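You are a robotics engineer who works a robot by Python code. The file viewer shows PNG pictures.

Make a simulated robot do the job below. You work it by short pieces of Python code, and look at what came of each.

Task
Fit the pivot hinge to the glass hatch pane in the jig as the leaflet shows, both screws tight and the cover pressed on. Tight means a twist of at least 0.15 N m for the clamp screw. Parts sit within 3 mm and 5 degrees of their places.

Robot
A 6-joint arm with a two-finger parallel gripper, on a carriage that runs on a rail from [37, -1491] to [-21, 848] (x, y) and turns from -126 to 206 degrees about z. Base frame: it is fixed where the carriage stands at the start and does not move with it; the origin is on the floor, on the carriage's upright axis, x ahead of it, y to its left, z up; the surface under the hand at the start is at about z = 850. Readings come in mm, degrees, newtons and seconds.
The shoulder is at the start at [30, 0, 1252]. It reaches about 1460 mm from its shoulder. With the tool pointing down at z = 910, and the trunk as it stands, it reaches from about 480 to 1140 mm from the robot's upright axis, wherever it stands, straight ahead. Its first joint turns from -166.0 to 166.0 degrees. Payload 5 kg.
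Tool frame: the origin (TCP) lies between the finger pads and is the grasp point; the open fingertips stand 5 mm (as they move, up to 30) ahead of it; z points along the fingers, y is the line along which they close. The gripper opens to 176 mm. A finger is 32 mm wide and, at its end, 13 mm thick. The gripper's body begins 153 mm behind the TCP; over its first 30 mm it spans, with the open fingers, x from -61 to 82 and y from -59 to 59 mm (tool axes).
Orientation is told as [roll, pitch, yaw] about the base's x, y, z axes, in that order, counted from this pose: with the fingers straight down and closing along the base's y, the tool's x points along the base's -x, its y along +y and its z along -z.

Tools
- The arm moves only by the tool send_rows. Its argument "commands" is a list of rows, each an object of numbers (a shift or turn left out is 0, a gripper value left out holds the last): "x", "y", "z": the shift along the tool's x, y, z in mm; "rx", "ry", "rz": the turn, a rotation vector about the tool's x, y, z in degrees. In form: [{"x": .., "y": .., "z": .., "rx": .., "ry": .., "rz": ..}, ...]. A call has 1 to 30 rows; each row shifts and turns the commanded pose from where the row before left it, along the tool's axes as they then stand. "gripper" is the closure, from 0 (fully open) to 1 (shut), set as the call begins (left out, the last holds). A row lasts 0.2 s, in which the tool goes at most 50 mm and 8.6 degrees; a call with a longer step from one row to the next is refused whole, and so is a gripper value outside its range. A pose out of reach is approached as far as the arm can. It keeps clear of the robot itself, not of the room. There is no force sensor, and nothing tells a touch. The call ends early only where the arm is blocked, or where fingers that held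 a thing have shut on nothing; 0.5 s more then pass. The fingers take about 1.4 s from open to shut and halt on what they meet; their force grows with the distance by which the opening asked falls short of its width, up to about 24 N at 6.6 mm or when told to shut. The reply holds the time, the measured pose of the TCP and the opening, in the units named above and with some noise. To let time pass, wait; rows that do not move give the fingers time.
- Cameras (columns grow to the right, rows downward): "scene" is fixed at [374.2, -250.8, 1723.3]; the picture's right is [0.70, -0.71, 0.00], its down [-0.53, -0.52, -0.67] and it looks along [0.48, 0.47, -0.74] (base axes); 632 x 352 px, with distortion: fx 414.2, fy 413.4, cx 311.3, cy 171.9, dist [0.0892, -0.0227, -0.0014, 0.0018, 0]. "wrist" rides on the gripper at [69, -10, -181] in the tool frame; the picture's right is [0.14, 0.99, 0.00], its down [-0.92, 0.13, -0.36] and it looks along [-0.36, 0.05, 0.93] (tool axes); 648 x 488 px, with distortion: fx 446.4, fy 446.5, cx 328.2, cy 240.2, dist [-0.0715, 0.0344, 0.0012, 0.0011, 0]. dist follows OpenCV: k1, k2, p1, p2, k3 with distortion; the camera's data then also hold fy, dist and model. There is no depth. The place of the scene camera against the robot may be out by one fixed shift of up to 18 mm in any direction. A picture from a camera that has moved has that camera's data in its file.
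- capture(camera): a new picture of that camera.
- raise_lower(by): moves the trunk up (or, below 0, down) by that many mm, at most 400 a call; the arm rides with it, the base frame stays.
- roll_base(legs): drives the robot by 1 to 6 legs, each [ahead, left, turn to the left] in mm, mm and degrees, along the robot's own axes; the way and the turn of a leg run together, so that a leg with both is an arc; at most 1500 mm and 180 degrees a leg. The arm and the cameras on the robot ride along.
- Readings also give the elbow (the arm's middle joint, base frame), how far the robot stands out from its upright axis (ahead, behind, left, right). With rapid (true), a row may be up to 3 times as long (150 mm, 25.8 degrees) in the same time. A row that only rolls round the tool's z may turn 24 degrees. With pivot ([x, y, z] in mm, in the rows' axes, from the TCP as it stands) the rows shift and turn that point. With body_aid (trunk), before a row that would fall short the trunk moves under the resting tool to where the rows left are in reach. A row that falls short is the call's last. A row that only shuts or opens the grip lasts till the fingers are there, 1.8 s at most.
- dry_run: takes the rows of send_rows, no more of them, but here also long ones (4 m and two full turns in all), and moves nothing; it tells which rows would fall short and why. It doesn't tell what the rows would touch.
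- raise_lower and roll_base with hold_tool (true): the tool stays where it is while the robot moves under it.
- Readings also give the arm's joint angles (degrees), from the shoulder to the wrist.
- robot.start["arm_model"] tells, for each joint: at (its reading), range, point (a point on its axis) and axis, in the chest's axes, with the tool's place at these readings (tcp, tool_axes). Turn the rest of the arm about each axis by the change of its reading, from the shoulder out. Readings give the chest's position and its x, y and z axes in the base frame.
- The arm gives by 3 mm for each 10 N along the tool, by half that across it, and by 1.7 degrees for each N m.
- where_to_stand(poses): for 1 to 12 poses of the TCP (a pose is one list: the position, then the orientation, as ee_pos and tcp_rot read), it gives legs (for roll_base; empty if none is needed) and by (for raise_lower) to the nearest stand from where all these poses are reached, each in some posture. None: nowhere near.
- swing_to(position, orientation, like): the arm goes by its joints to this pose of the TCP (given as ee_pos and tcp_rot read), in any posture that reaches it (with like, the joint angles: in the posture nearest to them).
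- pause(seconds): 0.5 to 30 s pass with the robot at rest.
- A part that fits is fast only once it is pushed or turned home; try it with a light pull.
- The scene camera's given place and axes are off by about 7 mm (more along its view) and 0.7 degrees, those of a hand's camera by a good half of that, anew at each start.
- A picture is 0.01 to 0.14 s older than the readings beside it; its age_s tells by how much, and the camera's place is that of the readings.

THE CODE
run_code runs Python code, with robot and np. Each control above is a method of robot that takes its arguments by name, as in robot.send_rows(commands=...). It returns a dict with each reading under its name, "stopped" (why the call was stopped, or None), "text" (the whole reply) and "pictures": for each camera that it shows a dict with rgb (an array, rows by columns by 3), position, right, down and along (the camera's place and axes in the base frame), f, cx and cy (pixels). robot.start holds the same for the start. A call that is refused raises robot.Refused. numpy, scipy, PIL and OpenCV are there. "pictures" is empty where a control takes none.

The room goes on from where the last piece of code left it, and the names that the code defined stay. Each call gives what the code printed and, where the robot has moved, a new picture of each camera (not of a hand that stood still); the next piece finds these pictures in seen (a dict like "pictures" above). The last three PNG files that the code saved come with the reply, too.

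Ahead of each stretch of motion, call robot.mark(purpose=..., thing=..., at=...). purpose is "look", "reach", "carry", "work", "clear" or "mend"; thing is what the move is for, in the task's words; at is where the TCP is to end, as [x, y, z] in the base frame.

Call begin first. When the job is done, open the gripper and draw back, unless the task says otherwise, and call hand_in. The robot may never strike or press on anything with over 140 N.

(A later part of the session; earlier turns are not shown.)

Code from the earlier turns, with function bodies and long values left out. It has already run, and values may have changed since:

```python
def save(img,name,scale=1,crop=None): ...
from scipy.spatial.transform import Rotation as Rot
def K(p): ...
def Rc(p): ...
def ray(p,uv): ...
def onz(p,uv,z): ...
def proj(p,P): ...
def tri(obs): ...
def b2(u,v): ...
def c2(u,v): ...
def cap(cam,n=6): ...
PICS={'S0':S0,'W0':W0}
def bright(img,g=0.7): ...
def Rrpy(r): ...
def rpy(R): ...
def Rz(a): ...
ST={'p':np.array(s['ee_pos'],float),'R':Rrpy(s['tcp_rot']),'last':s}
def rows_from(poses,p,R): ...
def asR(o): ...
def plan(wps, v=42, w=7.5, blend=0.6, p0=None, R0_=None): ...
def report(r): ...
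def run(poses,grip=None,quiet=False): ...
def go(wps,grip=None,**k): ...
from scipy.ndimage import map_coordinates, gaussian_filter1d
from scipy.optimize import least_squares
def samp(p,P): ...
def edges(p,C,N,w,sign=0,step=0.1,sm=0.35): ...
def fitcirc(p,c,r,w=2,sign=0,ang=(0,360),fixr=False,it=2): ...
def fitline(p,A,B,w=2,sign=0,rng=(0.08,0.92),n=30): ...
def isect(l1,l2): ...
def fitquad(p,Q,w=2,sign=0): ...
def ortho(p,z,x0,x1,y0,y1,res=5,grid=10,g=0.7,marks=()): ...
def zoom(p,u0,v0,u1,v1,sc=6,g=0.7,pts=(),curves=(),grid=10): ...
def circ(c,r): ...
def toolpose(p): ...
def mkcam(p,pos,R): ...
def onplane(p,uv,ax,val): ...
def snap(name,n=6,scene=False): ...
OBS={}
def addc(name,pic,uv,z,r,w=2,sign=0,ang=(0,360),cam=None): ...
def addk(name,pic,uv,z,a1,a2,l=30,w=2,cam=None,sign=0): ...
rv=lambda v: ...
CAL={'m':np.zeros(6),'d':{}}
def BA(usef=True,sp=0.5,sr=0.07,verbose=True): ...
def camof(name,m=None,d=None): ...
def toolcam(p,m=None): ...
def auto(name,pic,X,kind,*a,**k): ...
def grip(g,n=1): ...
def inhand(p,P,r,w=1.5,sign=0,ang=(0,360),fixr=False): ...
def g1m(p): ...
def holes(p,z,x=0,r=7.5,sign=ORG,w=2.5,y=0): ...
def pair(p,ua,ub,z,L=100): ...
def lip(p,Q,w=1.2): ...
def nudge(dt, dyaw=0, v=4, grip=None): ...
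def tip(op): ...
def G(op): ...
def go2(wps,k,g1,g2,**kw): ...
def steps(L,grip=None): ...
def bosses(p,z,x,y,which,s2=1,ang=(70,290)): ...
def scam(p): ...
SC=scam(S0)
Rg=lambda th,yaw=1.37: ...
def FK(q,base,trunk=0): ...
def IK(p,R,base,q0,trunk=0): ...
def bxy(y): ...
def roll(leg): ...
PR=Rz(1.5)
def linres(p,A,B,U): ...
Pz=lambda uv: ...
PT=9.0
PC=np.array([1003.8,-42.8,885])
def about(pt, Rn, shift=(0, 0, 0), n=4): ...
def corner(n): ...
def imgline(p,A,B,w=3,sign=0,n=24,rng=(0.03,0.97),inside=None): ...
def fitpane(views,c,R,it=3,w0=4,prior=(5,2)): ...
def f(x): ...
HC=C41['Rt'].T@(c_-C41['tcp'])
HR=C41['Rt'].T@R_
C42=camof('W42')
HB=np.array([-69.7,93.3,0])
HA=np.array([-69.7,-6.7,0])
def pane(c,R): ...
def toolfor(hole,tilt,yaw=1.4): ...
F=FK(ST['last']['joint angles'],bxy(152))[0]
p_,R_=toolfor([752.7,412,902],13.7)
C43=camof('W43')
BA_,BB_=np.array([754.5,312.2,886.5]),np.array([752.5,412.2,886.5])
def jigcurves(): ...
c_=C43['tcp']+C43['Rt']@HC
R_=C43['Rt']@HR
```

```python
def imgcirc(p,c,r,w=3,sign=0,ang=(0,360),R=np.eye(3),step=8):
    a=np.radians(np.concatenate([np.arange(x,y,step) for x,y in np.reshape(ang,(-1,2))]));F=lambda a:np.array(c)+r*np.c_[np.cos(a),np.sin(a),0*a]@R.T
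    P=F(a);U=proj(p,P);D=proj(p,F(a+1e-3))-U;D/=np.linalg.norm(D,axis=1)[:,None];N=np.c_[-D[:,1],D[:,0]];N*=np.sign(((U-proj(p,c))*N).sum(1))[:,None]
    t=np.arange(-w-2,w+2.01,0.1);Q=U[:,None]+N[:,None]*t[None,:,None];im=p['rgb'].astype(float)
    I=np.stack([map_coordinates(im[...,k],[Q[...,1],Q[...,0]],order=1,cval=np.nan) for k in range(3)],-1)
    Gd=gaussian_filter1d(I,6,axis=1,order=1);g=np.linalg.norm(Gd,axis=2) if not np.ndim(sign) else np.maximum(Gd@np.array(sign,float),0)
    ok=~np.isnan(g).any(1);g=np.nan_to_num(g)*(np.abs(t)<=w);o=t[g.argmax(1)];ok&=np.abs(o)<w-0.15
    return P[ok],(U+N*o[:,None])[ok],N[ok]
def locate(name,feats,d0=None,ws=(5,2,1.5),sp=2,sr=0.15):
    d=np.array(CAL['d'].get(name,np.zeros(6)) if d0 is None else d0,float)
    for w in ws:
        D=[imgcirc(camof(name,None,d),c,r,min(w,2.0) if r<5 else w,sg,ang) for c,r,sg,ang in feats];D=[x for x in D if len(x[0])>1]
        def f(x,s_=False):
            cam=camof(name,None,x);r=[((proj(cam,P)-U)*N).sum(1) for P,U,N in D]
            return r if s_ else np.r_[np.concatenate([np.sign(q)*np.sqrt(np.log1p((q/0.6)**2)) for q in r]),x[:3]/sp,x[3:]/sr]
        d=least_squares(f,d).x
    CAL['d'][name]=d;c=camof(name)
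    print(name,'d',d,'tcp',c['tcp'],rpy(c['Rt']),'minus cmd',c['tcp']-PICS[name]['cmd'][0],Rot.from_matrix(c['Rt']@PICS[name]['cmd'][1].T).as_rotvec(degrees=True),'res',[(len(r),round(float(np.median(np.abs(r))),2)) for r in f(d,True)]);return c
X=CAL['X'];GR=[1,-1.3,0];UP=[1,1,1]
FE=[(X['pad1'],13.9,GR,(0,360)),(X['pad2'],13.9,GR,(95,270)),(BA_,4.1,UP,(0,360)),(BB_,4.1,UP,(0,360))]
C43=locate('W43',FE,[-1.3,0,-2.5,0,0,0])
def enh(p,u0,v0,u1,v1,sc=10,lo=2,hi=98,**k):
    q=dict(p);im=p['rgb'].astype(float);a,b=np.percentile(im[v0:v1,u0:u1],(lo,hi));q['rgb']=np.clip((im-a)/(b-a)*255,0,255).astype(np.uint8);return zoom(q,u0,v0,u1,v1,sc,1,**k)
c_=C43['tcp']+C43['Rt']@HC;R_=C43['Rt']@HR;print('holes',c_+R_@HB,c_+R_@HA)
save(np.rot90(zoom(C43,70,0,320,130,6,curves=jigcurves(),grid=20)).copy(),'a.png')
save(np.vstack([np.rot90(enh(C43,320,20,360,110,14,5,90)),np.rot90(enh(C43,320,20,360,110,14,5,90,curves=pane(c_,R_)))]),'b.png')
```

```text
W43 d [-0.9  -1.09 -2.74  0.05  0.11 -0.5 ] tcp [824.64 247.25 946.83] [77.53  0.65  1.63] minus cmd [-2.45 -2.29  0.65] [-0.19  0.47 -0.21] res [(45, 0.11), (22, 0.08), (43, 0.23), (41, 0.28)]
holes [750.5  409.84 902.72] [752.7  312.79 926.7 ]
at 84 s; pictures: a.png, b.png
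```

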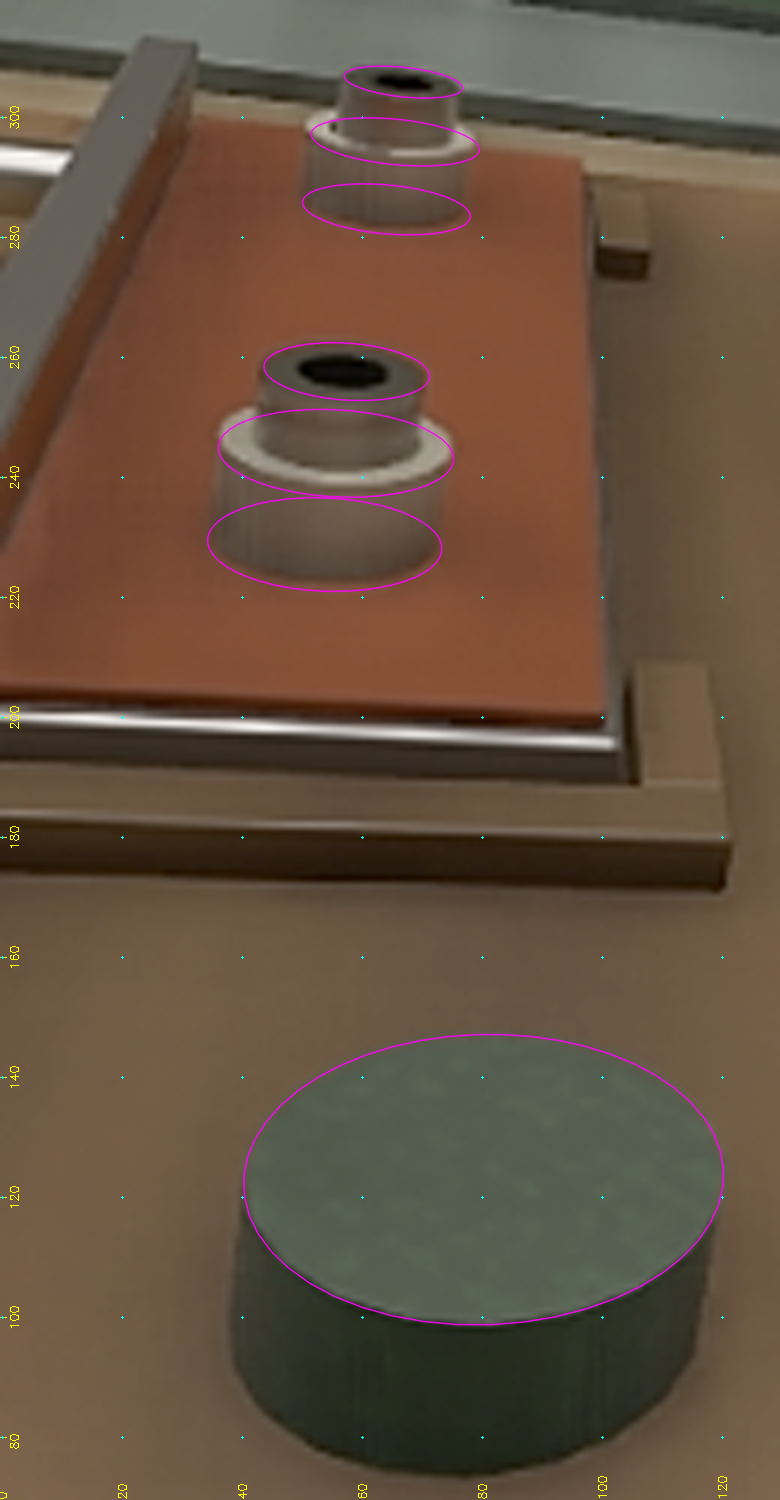

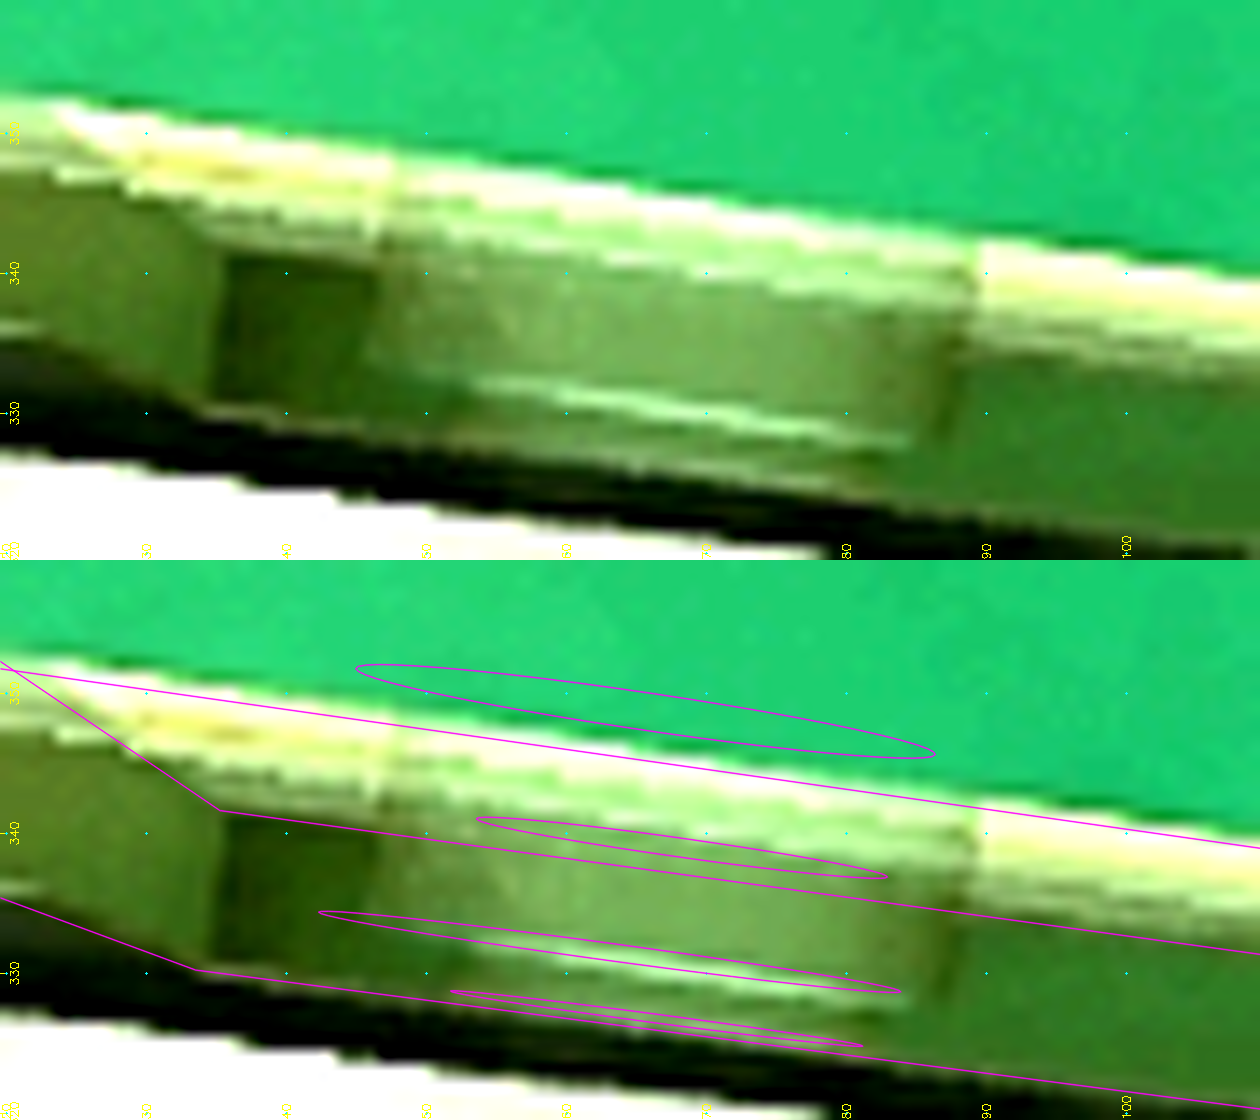

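```python
def strip(name,c,R):
    cam=camof(name);D=[]
    for e in [('NRb','FRb',(0.1,0.38,0.62,0.9),'NRt'),('NRt','FRt',(0.1,0.38,0.62,0.9),'NRb')]:
        a,b=corner(e[0]),corner(e[1]);D.append(imgline(cam,R@a+c,R@b+c,8,[-1,0.9,0.1],rng=e[2],inside=R@corner(e[3])+c,n=40))
    o=np.array(cam['position']);out=[]
    for U in D:
        d=ray(cam,U)@R;oo=R.T@(o-c);Q=oo+d*((-125-oo[1])/d[:,1])[:,None]
        out.append(least_squares(lambda x:x[0]+x[1]*Q[:,0]-Q[:,2],[np.median(Q[:,2]),0],loss='cauchy',f_scale=0.05).x)
    w=out[1]-out[0];print(name,'dist',-125-oo[1],'w',w[0]-60*w[1],w[0],w[0]+50*w[1],'dist if 9:',(-125-oo[1])*9/w[0],'lo',out[0])
strip('W38',PC,PR);strip('W39',PC,PR)
for n in ('W41','W42','W43'):
    c=camof(n);strip(n,c['tcp']+c['Rt']@HC,c['Rt']@HR)
C36=camof('W36')
save(ortho(C36,894,890,1120,-180,110,4.5),'a.png')
```

```text
W38 dist 216.24571182433914 w 8.77250071063209 8.912669018846508 9.029475942358523 dist if 9: 218.3646001330962 lo [ 1.6 -0. ]
W39 dist 120.54163343534677 w 8.740528136650331 8.857957486160522 8.955815277419015 dist if 9: 122.47458882175775 lo [2.02 0.  ]
W41 dist 127.71980677172542 w 8.89085871158917 8.864491229945996 8.842518328576684 dist if 9: 129.67222044987363 lo [ 0.02 -0.  ]
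W42 dist 127.71980677172539 w 8.788669036296215 8.901508928594911 8.995542172177158 dist if 9: 129.13296724929216 lo [ 0.07 -0.  ]
W43 dist 127.71980677172584 w 8.772467016137306 8.874923002776775 8.960302991643 dist if 9: 129.51980097020393 lo [ 0.08 -0.  ]
at 84 s; pictures: a.png
```

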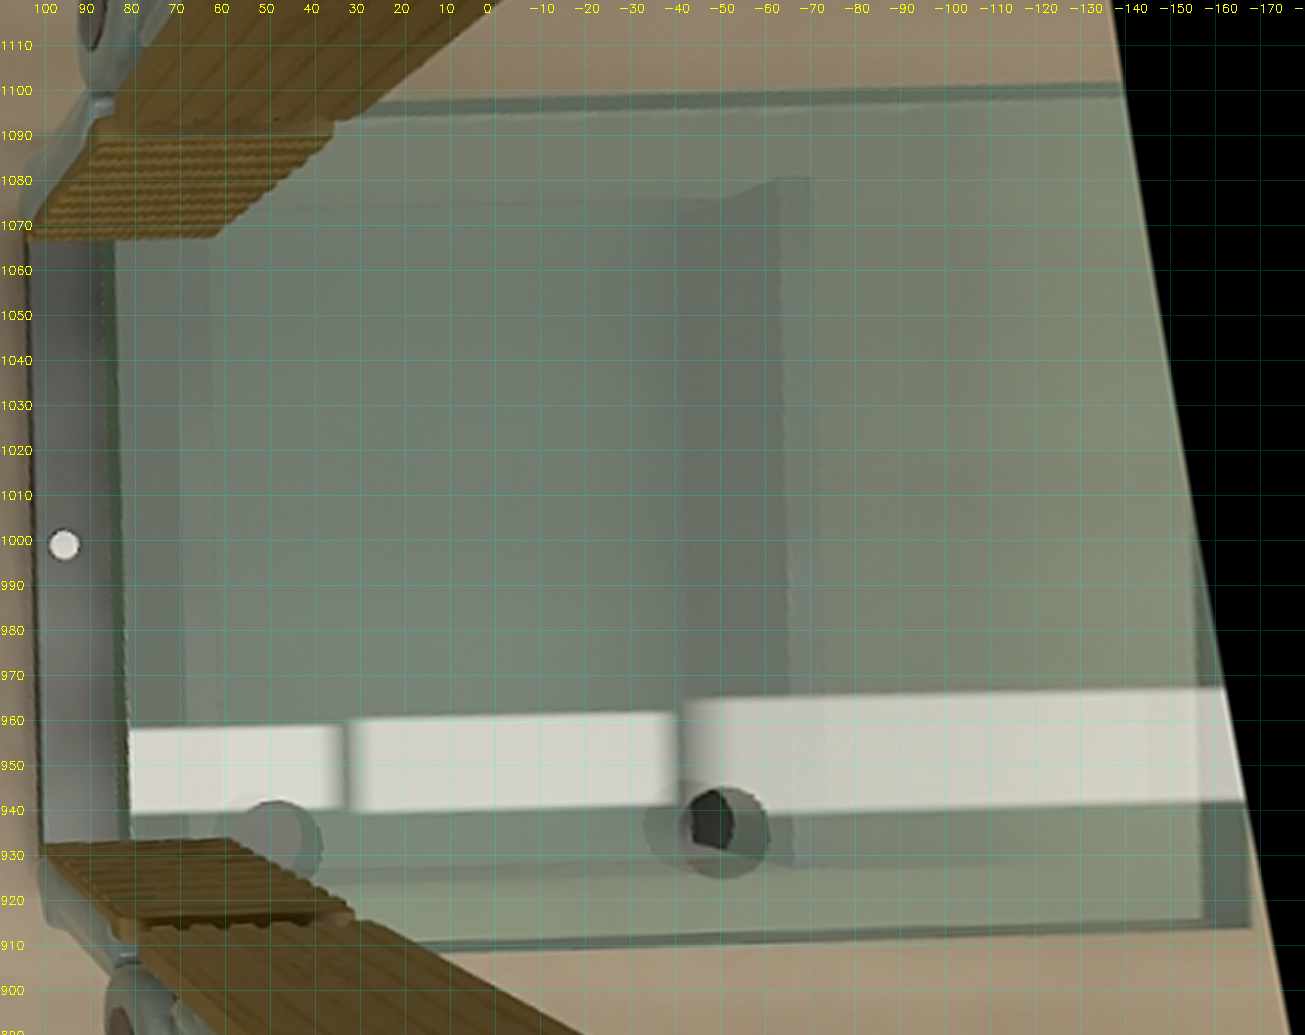

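```python
hB_t=HC+HR@HB+[-0.55,0,0.9]
HB=np.array([-69.7,93.0,0]);HA=np.array([-69.7,-7.0,0])
HR=HR@Rz(0.6);HC=hB_t-HR@np.array([-69.7,93.3,0]);HC[1]-=0.5;PT=10.0
c_=C43['tcp']+C43['Rt']@HC;R_=C43['Rt']@HR;print('holes',c_+R_@HB,c_+R_@HA,Rot.from_matrix(R_).as_euler('xyz',degrees=True))
ST['p']=ST['p']+[-2.1,-1.6,0.6];ST['R']=rv([-0.2,0.38,-0.1])@ST['R']
p_,R_=toolfor([752.6,411.7,882],12.3,1.15)
p1,R1=toolfor([752.6,411.7,893],12.8,1.15)
print(p_,rpy(R_),'body',p_+R_@[0,-59,-153])
r=go([(p1,R1,7),(p_,R_,4)])
W44=snap('W44',10)
FE=[(X['pad1'],13.9,GR,(0,360)),(BA_,4.1,UP,(0,360))]
C44=locate('W44',FE,np.r_[ST['p']-toolpose(W44)[0],0,0,-0.3])
c_=C44['tcp']+C44['Rt']@HC;R_=C44['Rt']@HR;print('holes',c_+R_@HB,c_+R_@HA)
save(np.hstack([np.rot90(zoom(C44,170,0,400,130,5,0.55,grid=20)),np.rot90(zoom(C44,170,0,400,130,5,0.55,curves=pane(c_,R_)+jigcurves(),grid=20))]),'a.png')
```

```text
holes [751.03 410.34 902.1 ] [754.28 313.31 926.08] [-13.87   0.61   1.77]
[823.99 246.63 922.9 ] [79.11  0.04  1.01] body [826.82  85.26 893.88]
t 85.5 cmd [823.99 246.63 922.9 ] [79.11  0.04  1.01] | meas [824.4, 247.3, 924.8] [79.1, -0.3, 1.0] grip 10.1 J [15.7, 71.7, 0.0, 88.2, 70.5, 85.4, -70.9]  
W44 cam-derived TCP [825.34 247.76 922.96] [79.07 -0.14  0.93] minus cmd [1.35 1.13 0.06] [-0.04 -0.17 -0.08]
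W44 d [-1.63 -0.37 -0.42  0.06  0.03 -0.38] tcp [823.71 247.39 922.54] [79.13 -0.11  0.55] minus cmd [-0.28  0.76 -0.37] [ 0.02 -0.14 -0.46] res [(45, 0.11), (45, 0.36)]
holes [753.76 413.05 881.52] [754.88 315.34 902.79]
at 86 s; pictures: scene, wrist, a.png
```

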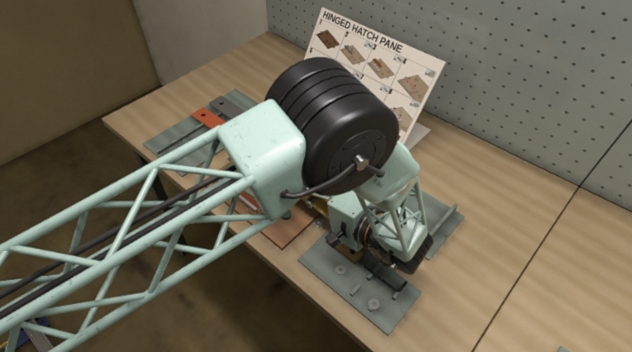

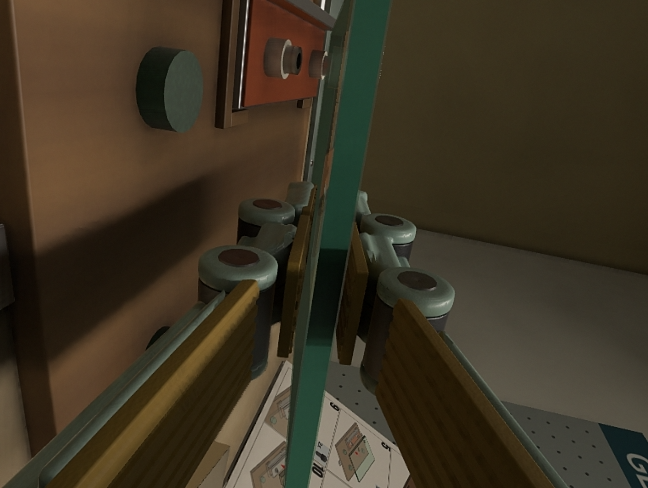

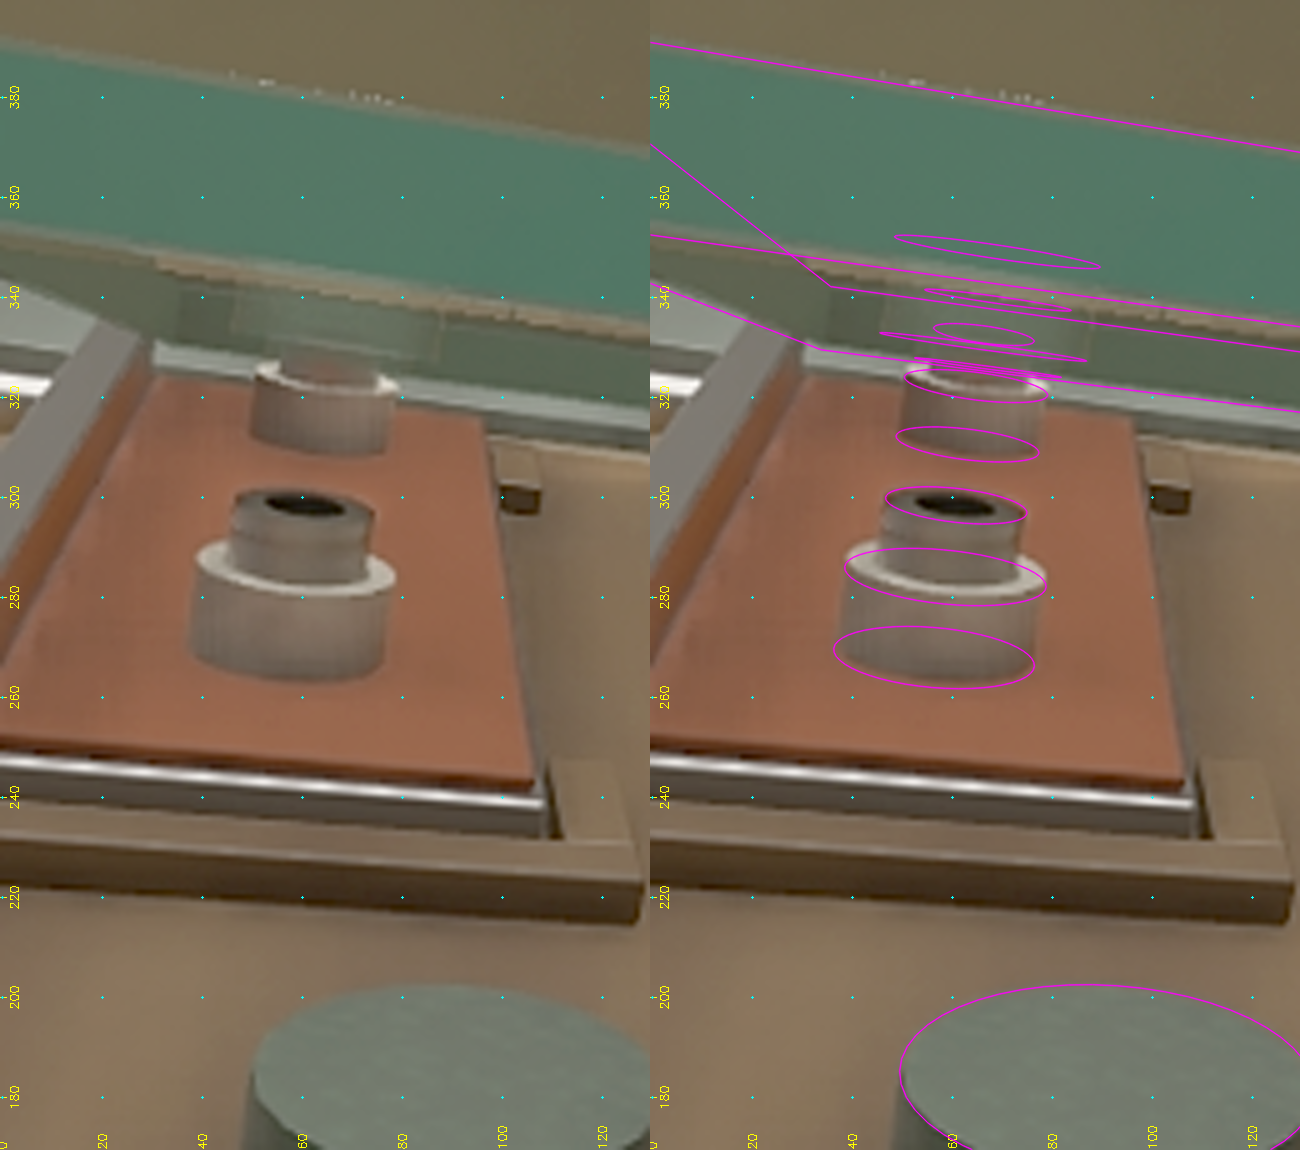

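```python
ST['p']=ST['p']+[-0.3,0,-0.15];ST['R']=Rz(-0.3)@ST['R']
p_,R_=toolfor([752.5,413,877.3],12.1,1.15);print('body',p_+R_@[0,-59,-153])
r=go([(p_,R_,3)])
W45=snap('W45',10)
C45=locate('W45',FE,np.r_[ST['p']-toolpose(W45)[0],0,0,-0.3])
c_=C45['tcp']+C45['Rt']@HC;R_=C45['Rt']@HR;print('holes',c_+R_@HB,c_+R_@HA)
save(np.hstack([np.rot90(zoom(C45,230,0,400,130,5,0.55,grid=20)),np.rot90(zoom(C45,230,0,400,130,5,0.55,curves=pane(c_,R_)+jigcurves(),grid=20))]),'a.png')
```

```text
body [826.72  86.52 888.03]
t 87.4 cmd [823.89 247.79 917.62] [79.31  0.04  1.01] | meas [825.1, 248.1, 918.8] [79.1, -0.3, 1.3] grip 10.1 J [15.7, 72.2, 0.0, 87.5, 70.1, 85.7, -70.8]  
W45 cam-derived TCP [824.72 247.55 918.97] [79.17 -0.2   1.23] minus cmd [ 0.83 -0.24  1.34] [-0.13 -0.24  0.22]
W45 d [-0.62 -1.3  -1.5   0.2   0.08 -0.37] tcp [824.1  246.24 917.46] [79.37 -0.12  0.85] minus cmd [ 0.21 -1.54 -0.16] [ 0.07 -0.16 -0.16] res [(45, 0.11), (44, 0.32)]
holes [753.28 411.7  877.14] [754.91 313.91 897.99]
at 87 s; pictures: scene, wrist, a.png
```

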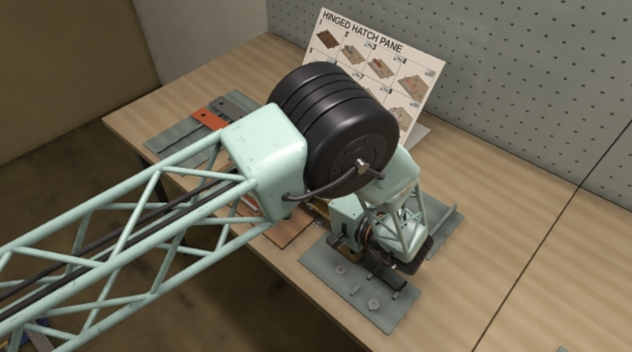

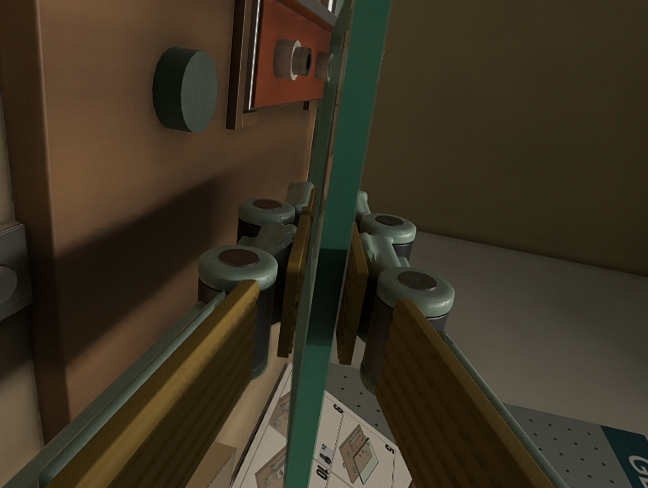

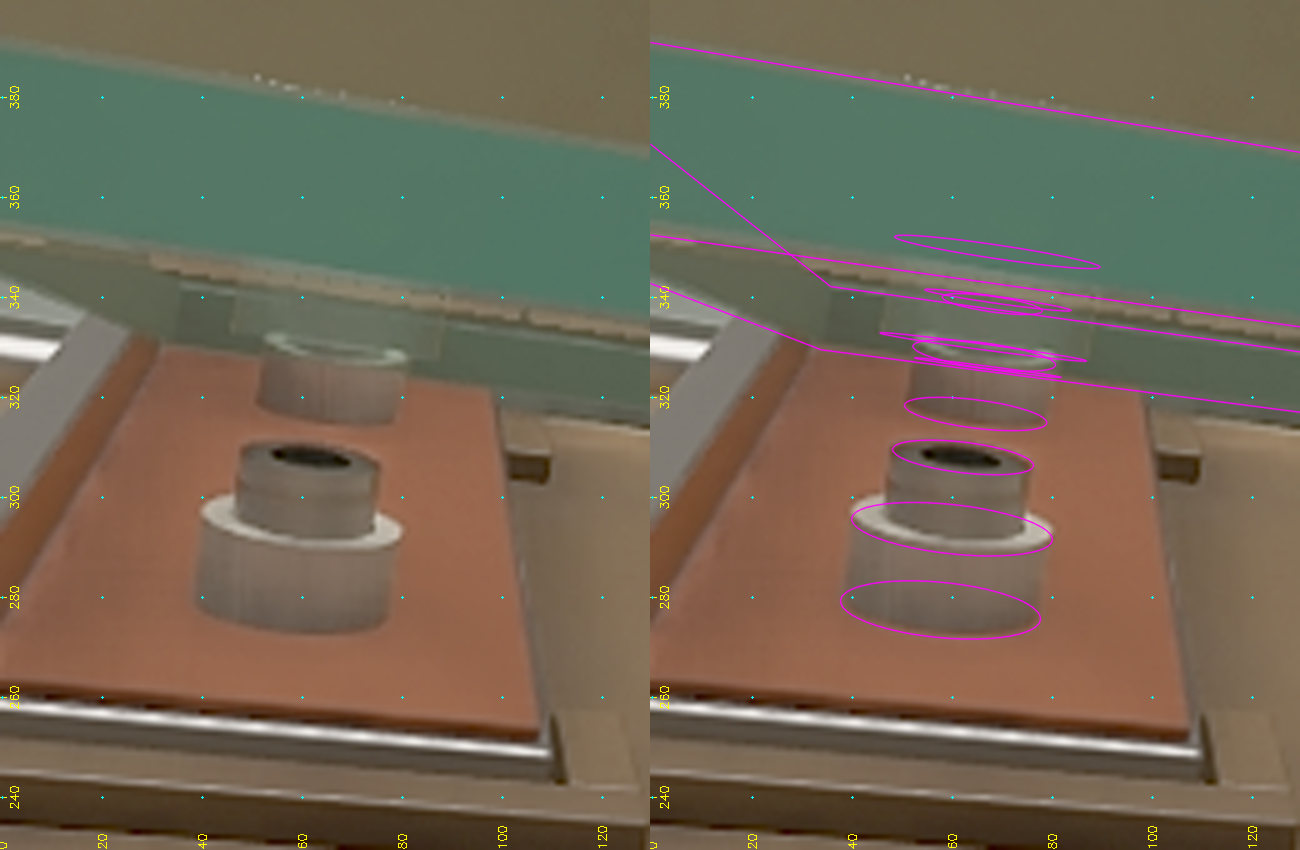

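```python
r=grip(G(44))
W46=snap('W46',10)
C46=locate('W46',FE,CAL['d']['W45'])
save(np.rot90(zoom(C46,170,0,400,200,5,0.55,grid=20)).copy(),'a.png')
```

```text
t 88.1 cmd [823.89 247.79 917.62] [79.31  0.04  1.01] | meas [825.5, 247.6, 918.8] [79.4, 0.0, 1.3] grip 45.9 J [15.7, 72.4, 0.0, 87.2, 70.1, 85.9, -70.6]  
W46 cam-derived TCP [826.06 247.05 918.67] [79.34 -0.01  1.25] minus cmd [ 2.16 -0.74  1.05] [ 0.03 -0.05  0.24]
W46 d [-1.79 -0.59 -1.44 -0.01 -0.01 -0.03] tcp [824.26 246.46 917.23] [79.33 -0.02  1.22] minus cmd [ 0.37 -1.33 -0.4 ] [ 0.02 -0.06  0.21] res [(45, 0.1), (42, 0.58)]
at 88 s; pictures: scene, wrist, a.png
```

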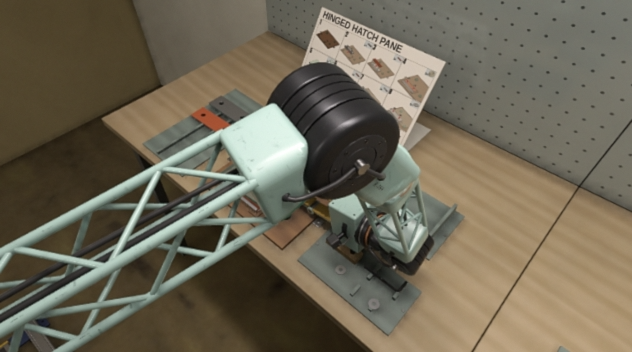

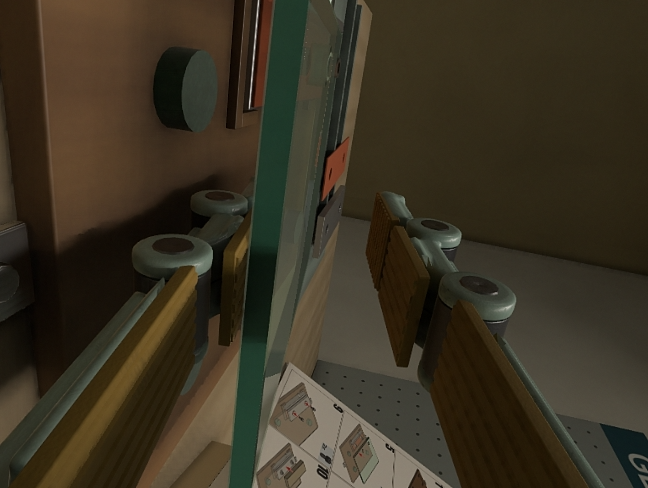

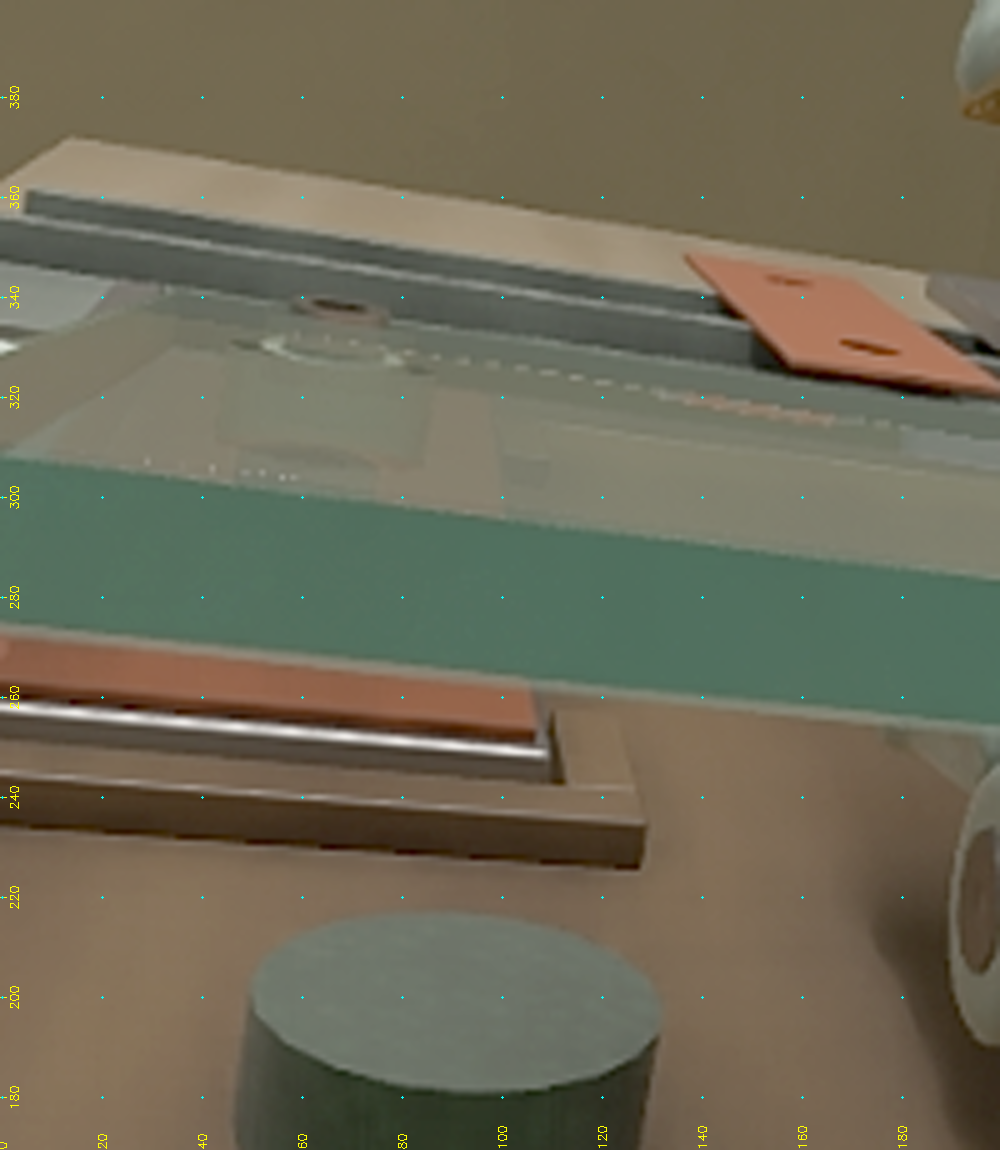

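```python
P=about([0,-24,-47],Rg(18,1.0),(-0.8,-0.6,-4.8),4)
p_,R_=P[-1]
print('tip',p_+R_@[0,-36,31],'kn',p_+R_@[0,-41,-15.6]-[0,0,9.7],'body',p_+R_@[0,-59,-153])
P+=plan([(p_+[5.5,-40,0],R_,8)],p0=p_,R0_=R_)
r=run(P)
W47=snap('W47',10,scene=True)
C47=camof('W47')
save(np.rot90(zoom(C47,190,0,420,200,5,0.55,grid=20)).copy(),'a.png')
```

```text
tip [822.74 267.02 862.44] kn [823.55 221.17 862.39] body [825.92  84.95 897.43]
t 90.8 cmd [828.57 208.67 906.26] [72.  0.  1.] | meas [828.3, 209.7, 907.4] [72.5, 0.1, 1.6] grip 45.5 J [17.3, 70.8, 0.0, 86.3, 65.6, 81.1, -68.1]  
W47 cam-derived TCP [829.68 210.32 906.92] [72.53 -0.01  1.5 ] minus cmd [1.12 1.65 0.66] [0.53 0.   0.5 ]
at 91 s; pictures: scene, wrist, a.png
```

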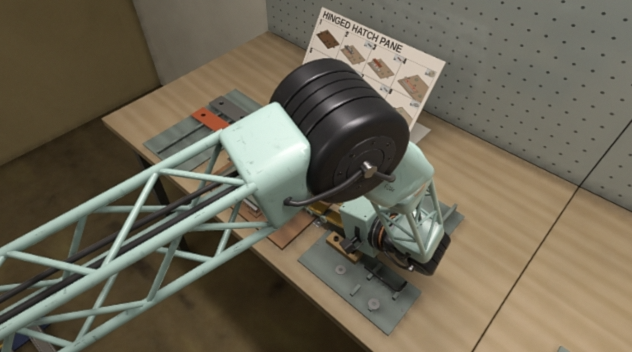

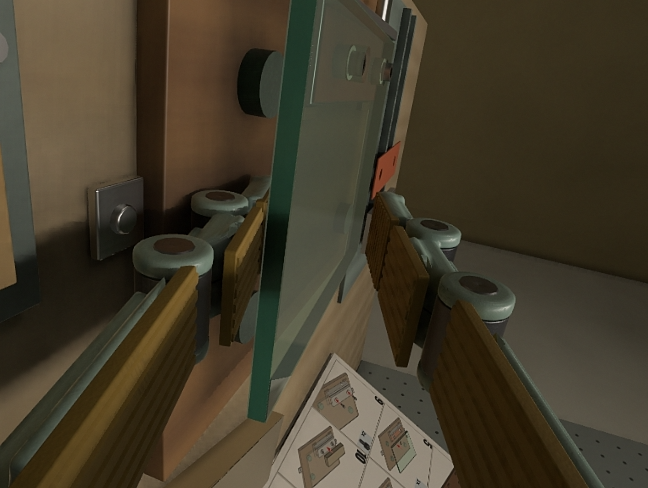

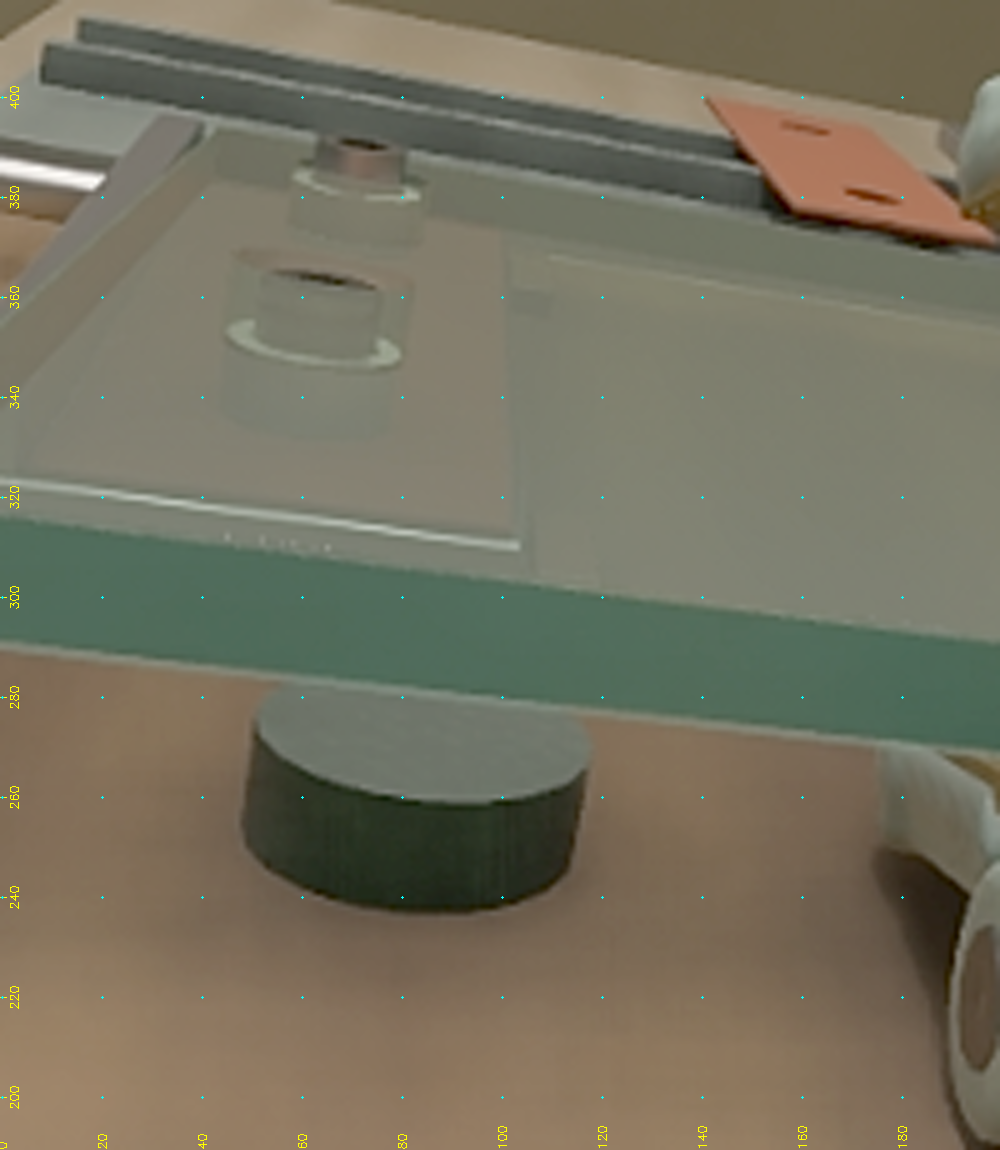

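```python
FE2=[(X['pad1'],13.9,GR,(185,355)),(X['pad1']-[0,0,10.3],13.9,UP,(200,340)),(BA_,4.1,UP,(0,360)),(BB_,4.1,UP,(0,360))]
C47=locate('W47',FE2,np.r_[ST['p']-toolpose(W47)[0],0,0,-0.3])
R_=Rz(1.15)@rv([-3.7,0,0]);c_=np.array([752.6,412,872])-R_@HB
print('edge in tool',C47['Rt'].T@(c_+R_@[0,-125,0]-C47['tcp']))
strip('W47',c_,R_)
save(np.hstack([zoom(C47,205,160,305,300,7,0.5),zoom(C47,205,300,305,440,7,0.5,curves=pane(c_,R_))]),'a.png')
```

```text
W47 d [-0.57 -0.07 -1.84  0.22 -0.05 -0.19] tcp [829.11 210.25 905.08] [72.75 -0.06  1.31] minus cmd [ 0.54  1.58 -1.18] [ 0.75 -0.05  0.31] res [(22, 0.39), (18, 0.2), (42, 0.37), (43, 0.19)]
edge in tool [  2.81 -22.39  -8.01]
W47 dist 159.68728707023638 w 9.134216654011084 9.176050744045883 9.210912485741549 dist if 9: 156.62354358324384 lo [-1.34 -0.  ]
at 91 s; pictures: a.png
```

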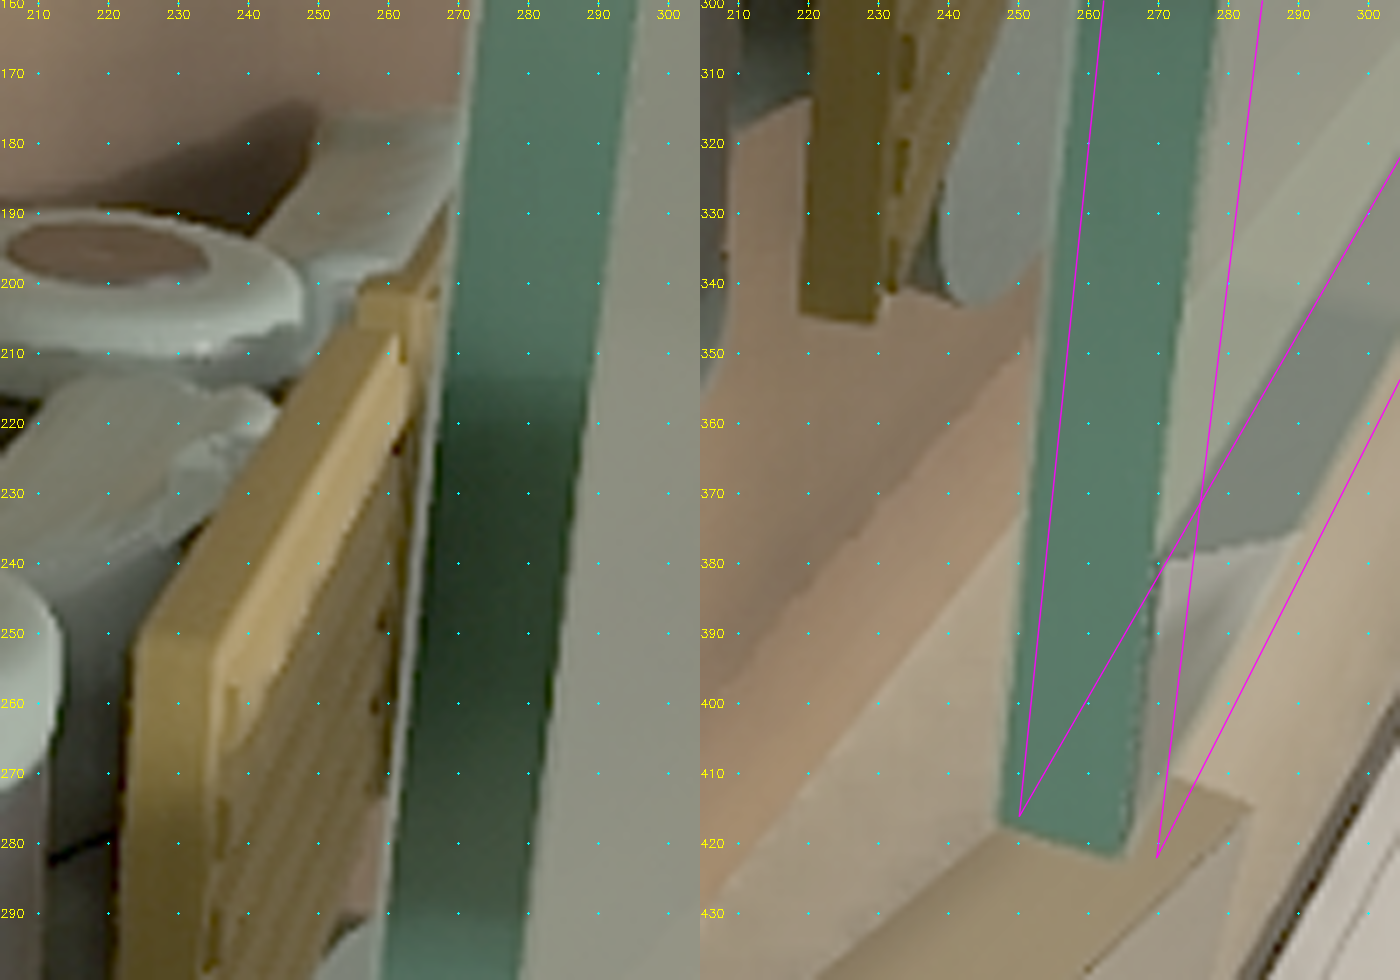

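```python
p=ST['p']
r=go([(p+[3.8,-30,-0.3],None,8),(p+[5.2,-44,-0.6],None,4),(p+[5.5,-54,0],None,8)])
W48=snap('W48',10,scene=True)
C48=camof('W48')
save(np.rot90(zoom(C48,230,0,440,220,5,0.55,grid=20)).copy(),'a.png')
```

```text
t 93.7 cmd [834.07 154.67 906.26] [72.  0.  1.] | meas [836.3, 155.9, 906.2] [72.2, -0.1, 1.7] grip 44.9 J [20.6, 71.8, 0.0, 82.4, 62.3, 83.3, -66.2]  
W48 cam-derived TCP [837.4  154.89 907.63] [72.14 -0.17  1.48] minus cmd [3.34 0.22 1.37] [ 0.15 -0.17  0.48]
at 94 s; pictures: scene, wrist, a.png
```

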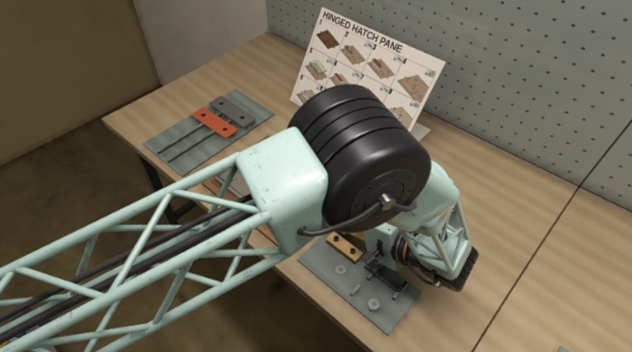

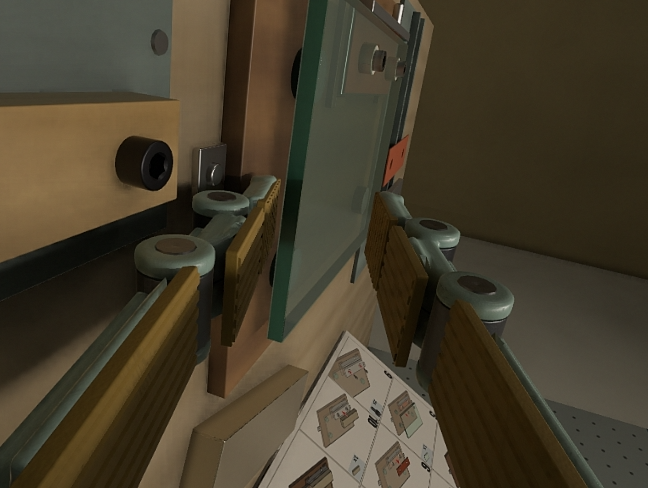

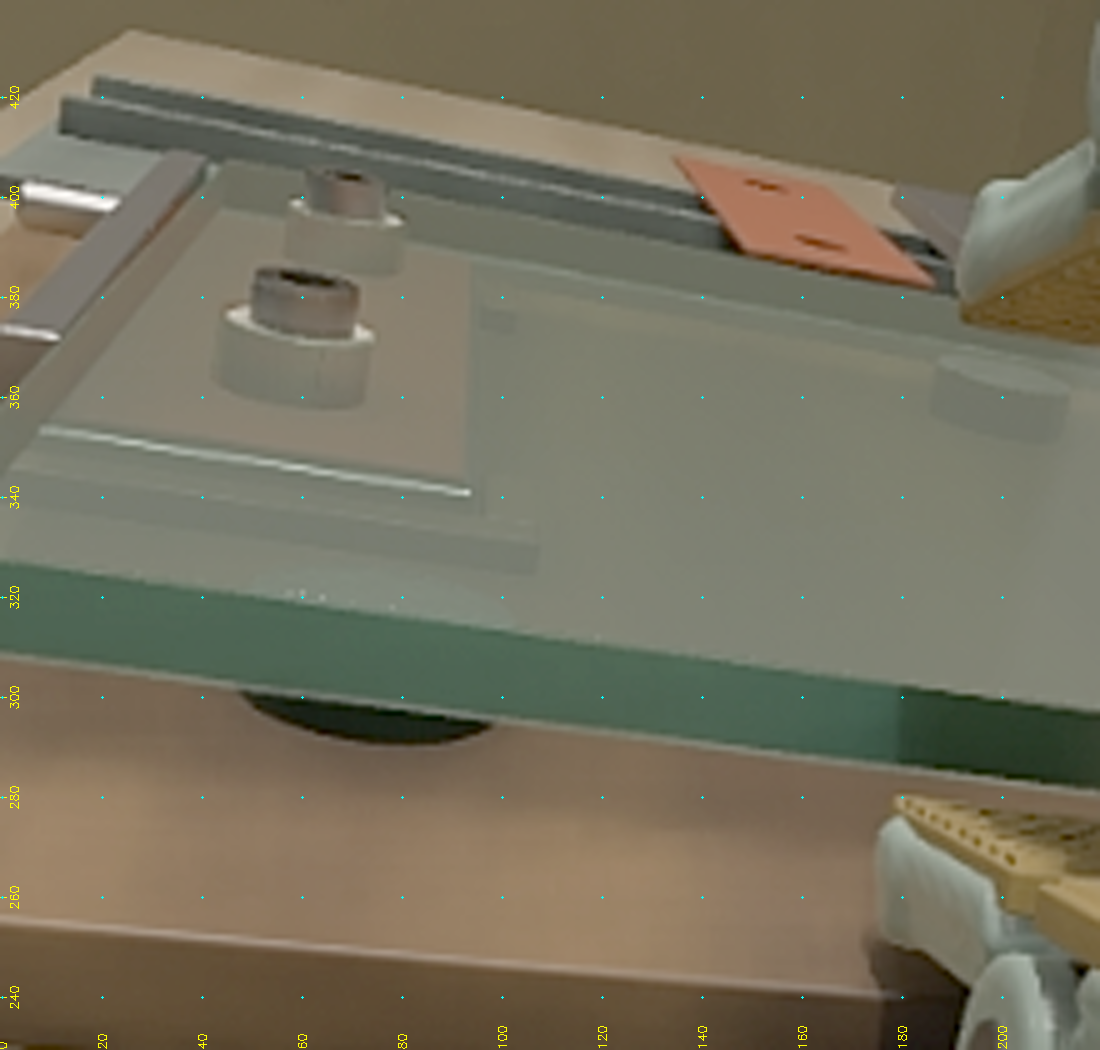

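```python
ST['p']=ST['p']+[0.8,0,0];ST['R']=Rz(0.25)@ST['R']
robot.mark(purpose='clear',thing='glass hatch pane',at=[830,350,1020])
p=ST['p']
r=go([(p+[0,-2,40],None,20),([830,350,1020],[22,0,2])],w=8)
W49=snap('W49',8)
robot.mark(purpose='reach',thing='second gasket',at=[862,633,874])
r=go([([862,633,935],[0,0,3.17]),([862,633,894],None,22)],grip=0)
W50=snap('W50',6,scene=True)
a,b=holes(W50,28,w=3.5);print(a,b)
save(bright(W49['rgb']),'a.png',2)
```

```text
t 96.2 cmd [ 830.  350. 1020.] [22.  0.  2.] | meas [829.4, 349.0, 1018.9] [21.8, 0.0, 2.2] grip 44.9 J [-5.5, 45.3, 0.0, 98.0, 34.9, 40.9, -24.5]  
W49 cam-derived TCP [ 829.86  349.59 1017.97] [22.01 -0.21  2.15] minus cmd [-0.14 -0.41 -2.03] [ 0.01 -0.21  0.15]
t 98.8 cmd [862. 633. 894.] [0.   0.   3.17] | meas [860.9, 632.5, 895.3] [0.1, 0.0, 3.3] grip 176.1 J [-30.4, 61.7, 0.0, 72.0, 0.0, 46.4, 26.8]  
W50 cam-derived TCP [861.51 634.12 895.33] [-0.06 -0.11  3.22] minus cmd [-0.49  1.12  1.33] [-0.05 -0.12  0.05]
[ -1.28 -51.26  29.6 ] [-1.49 48.74 29.6 ]
at 99 s; pictures: scene, wrist, a.png
```

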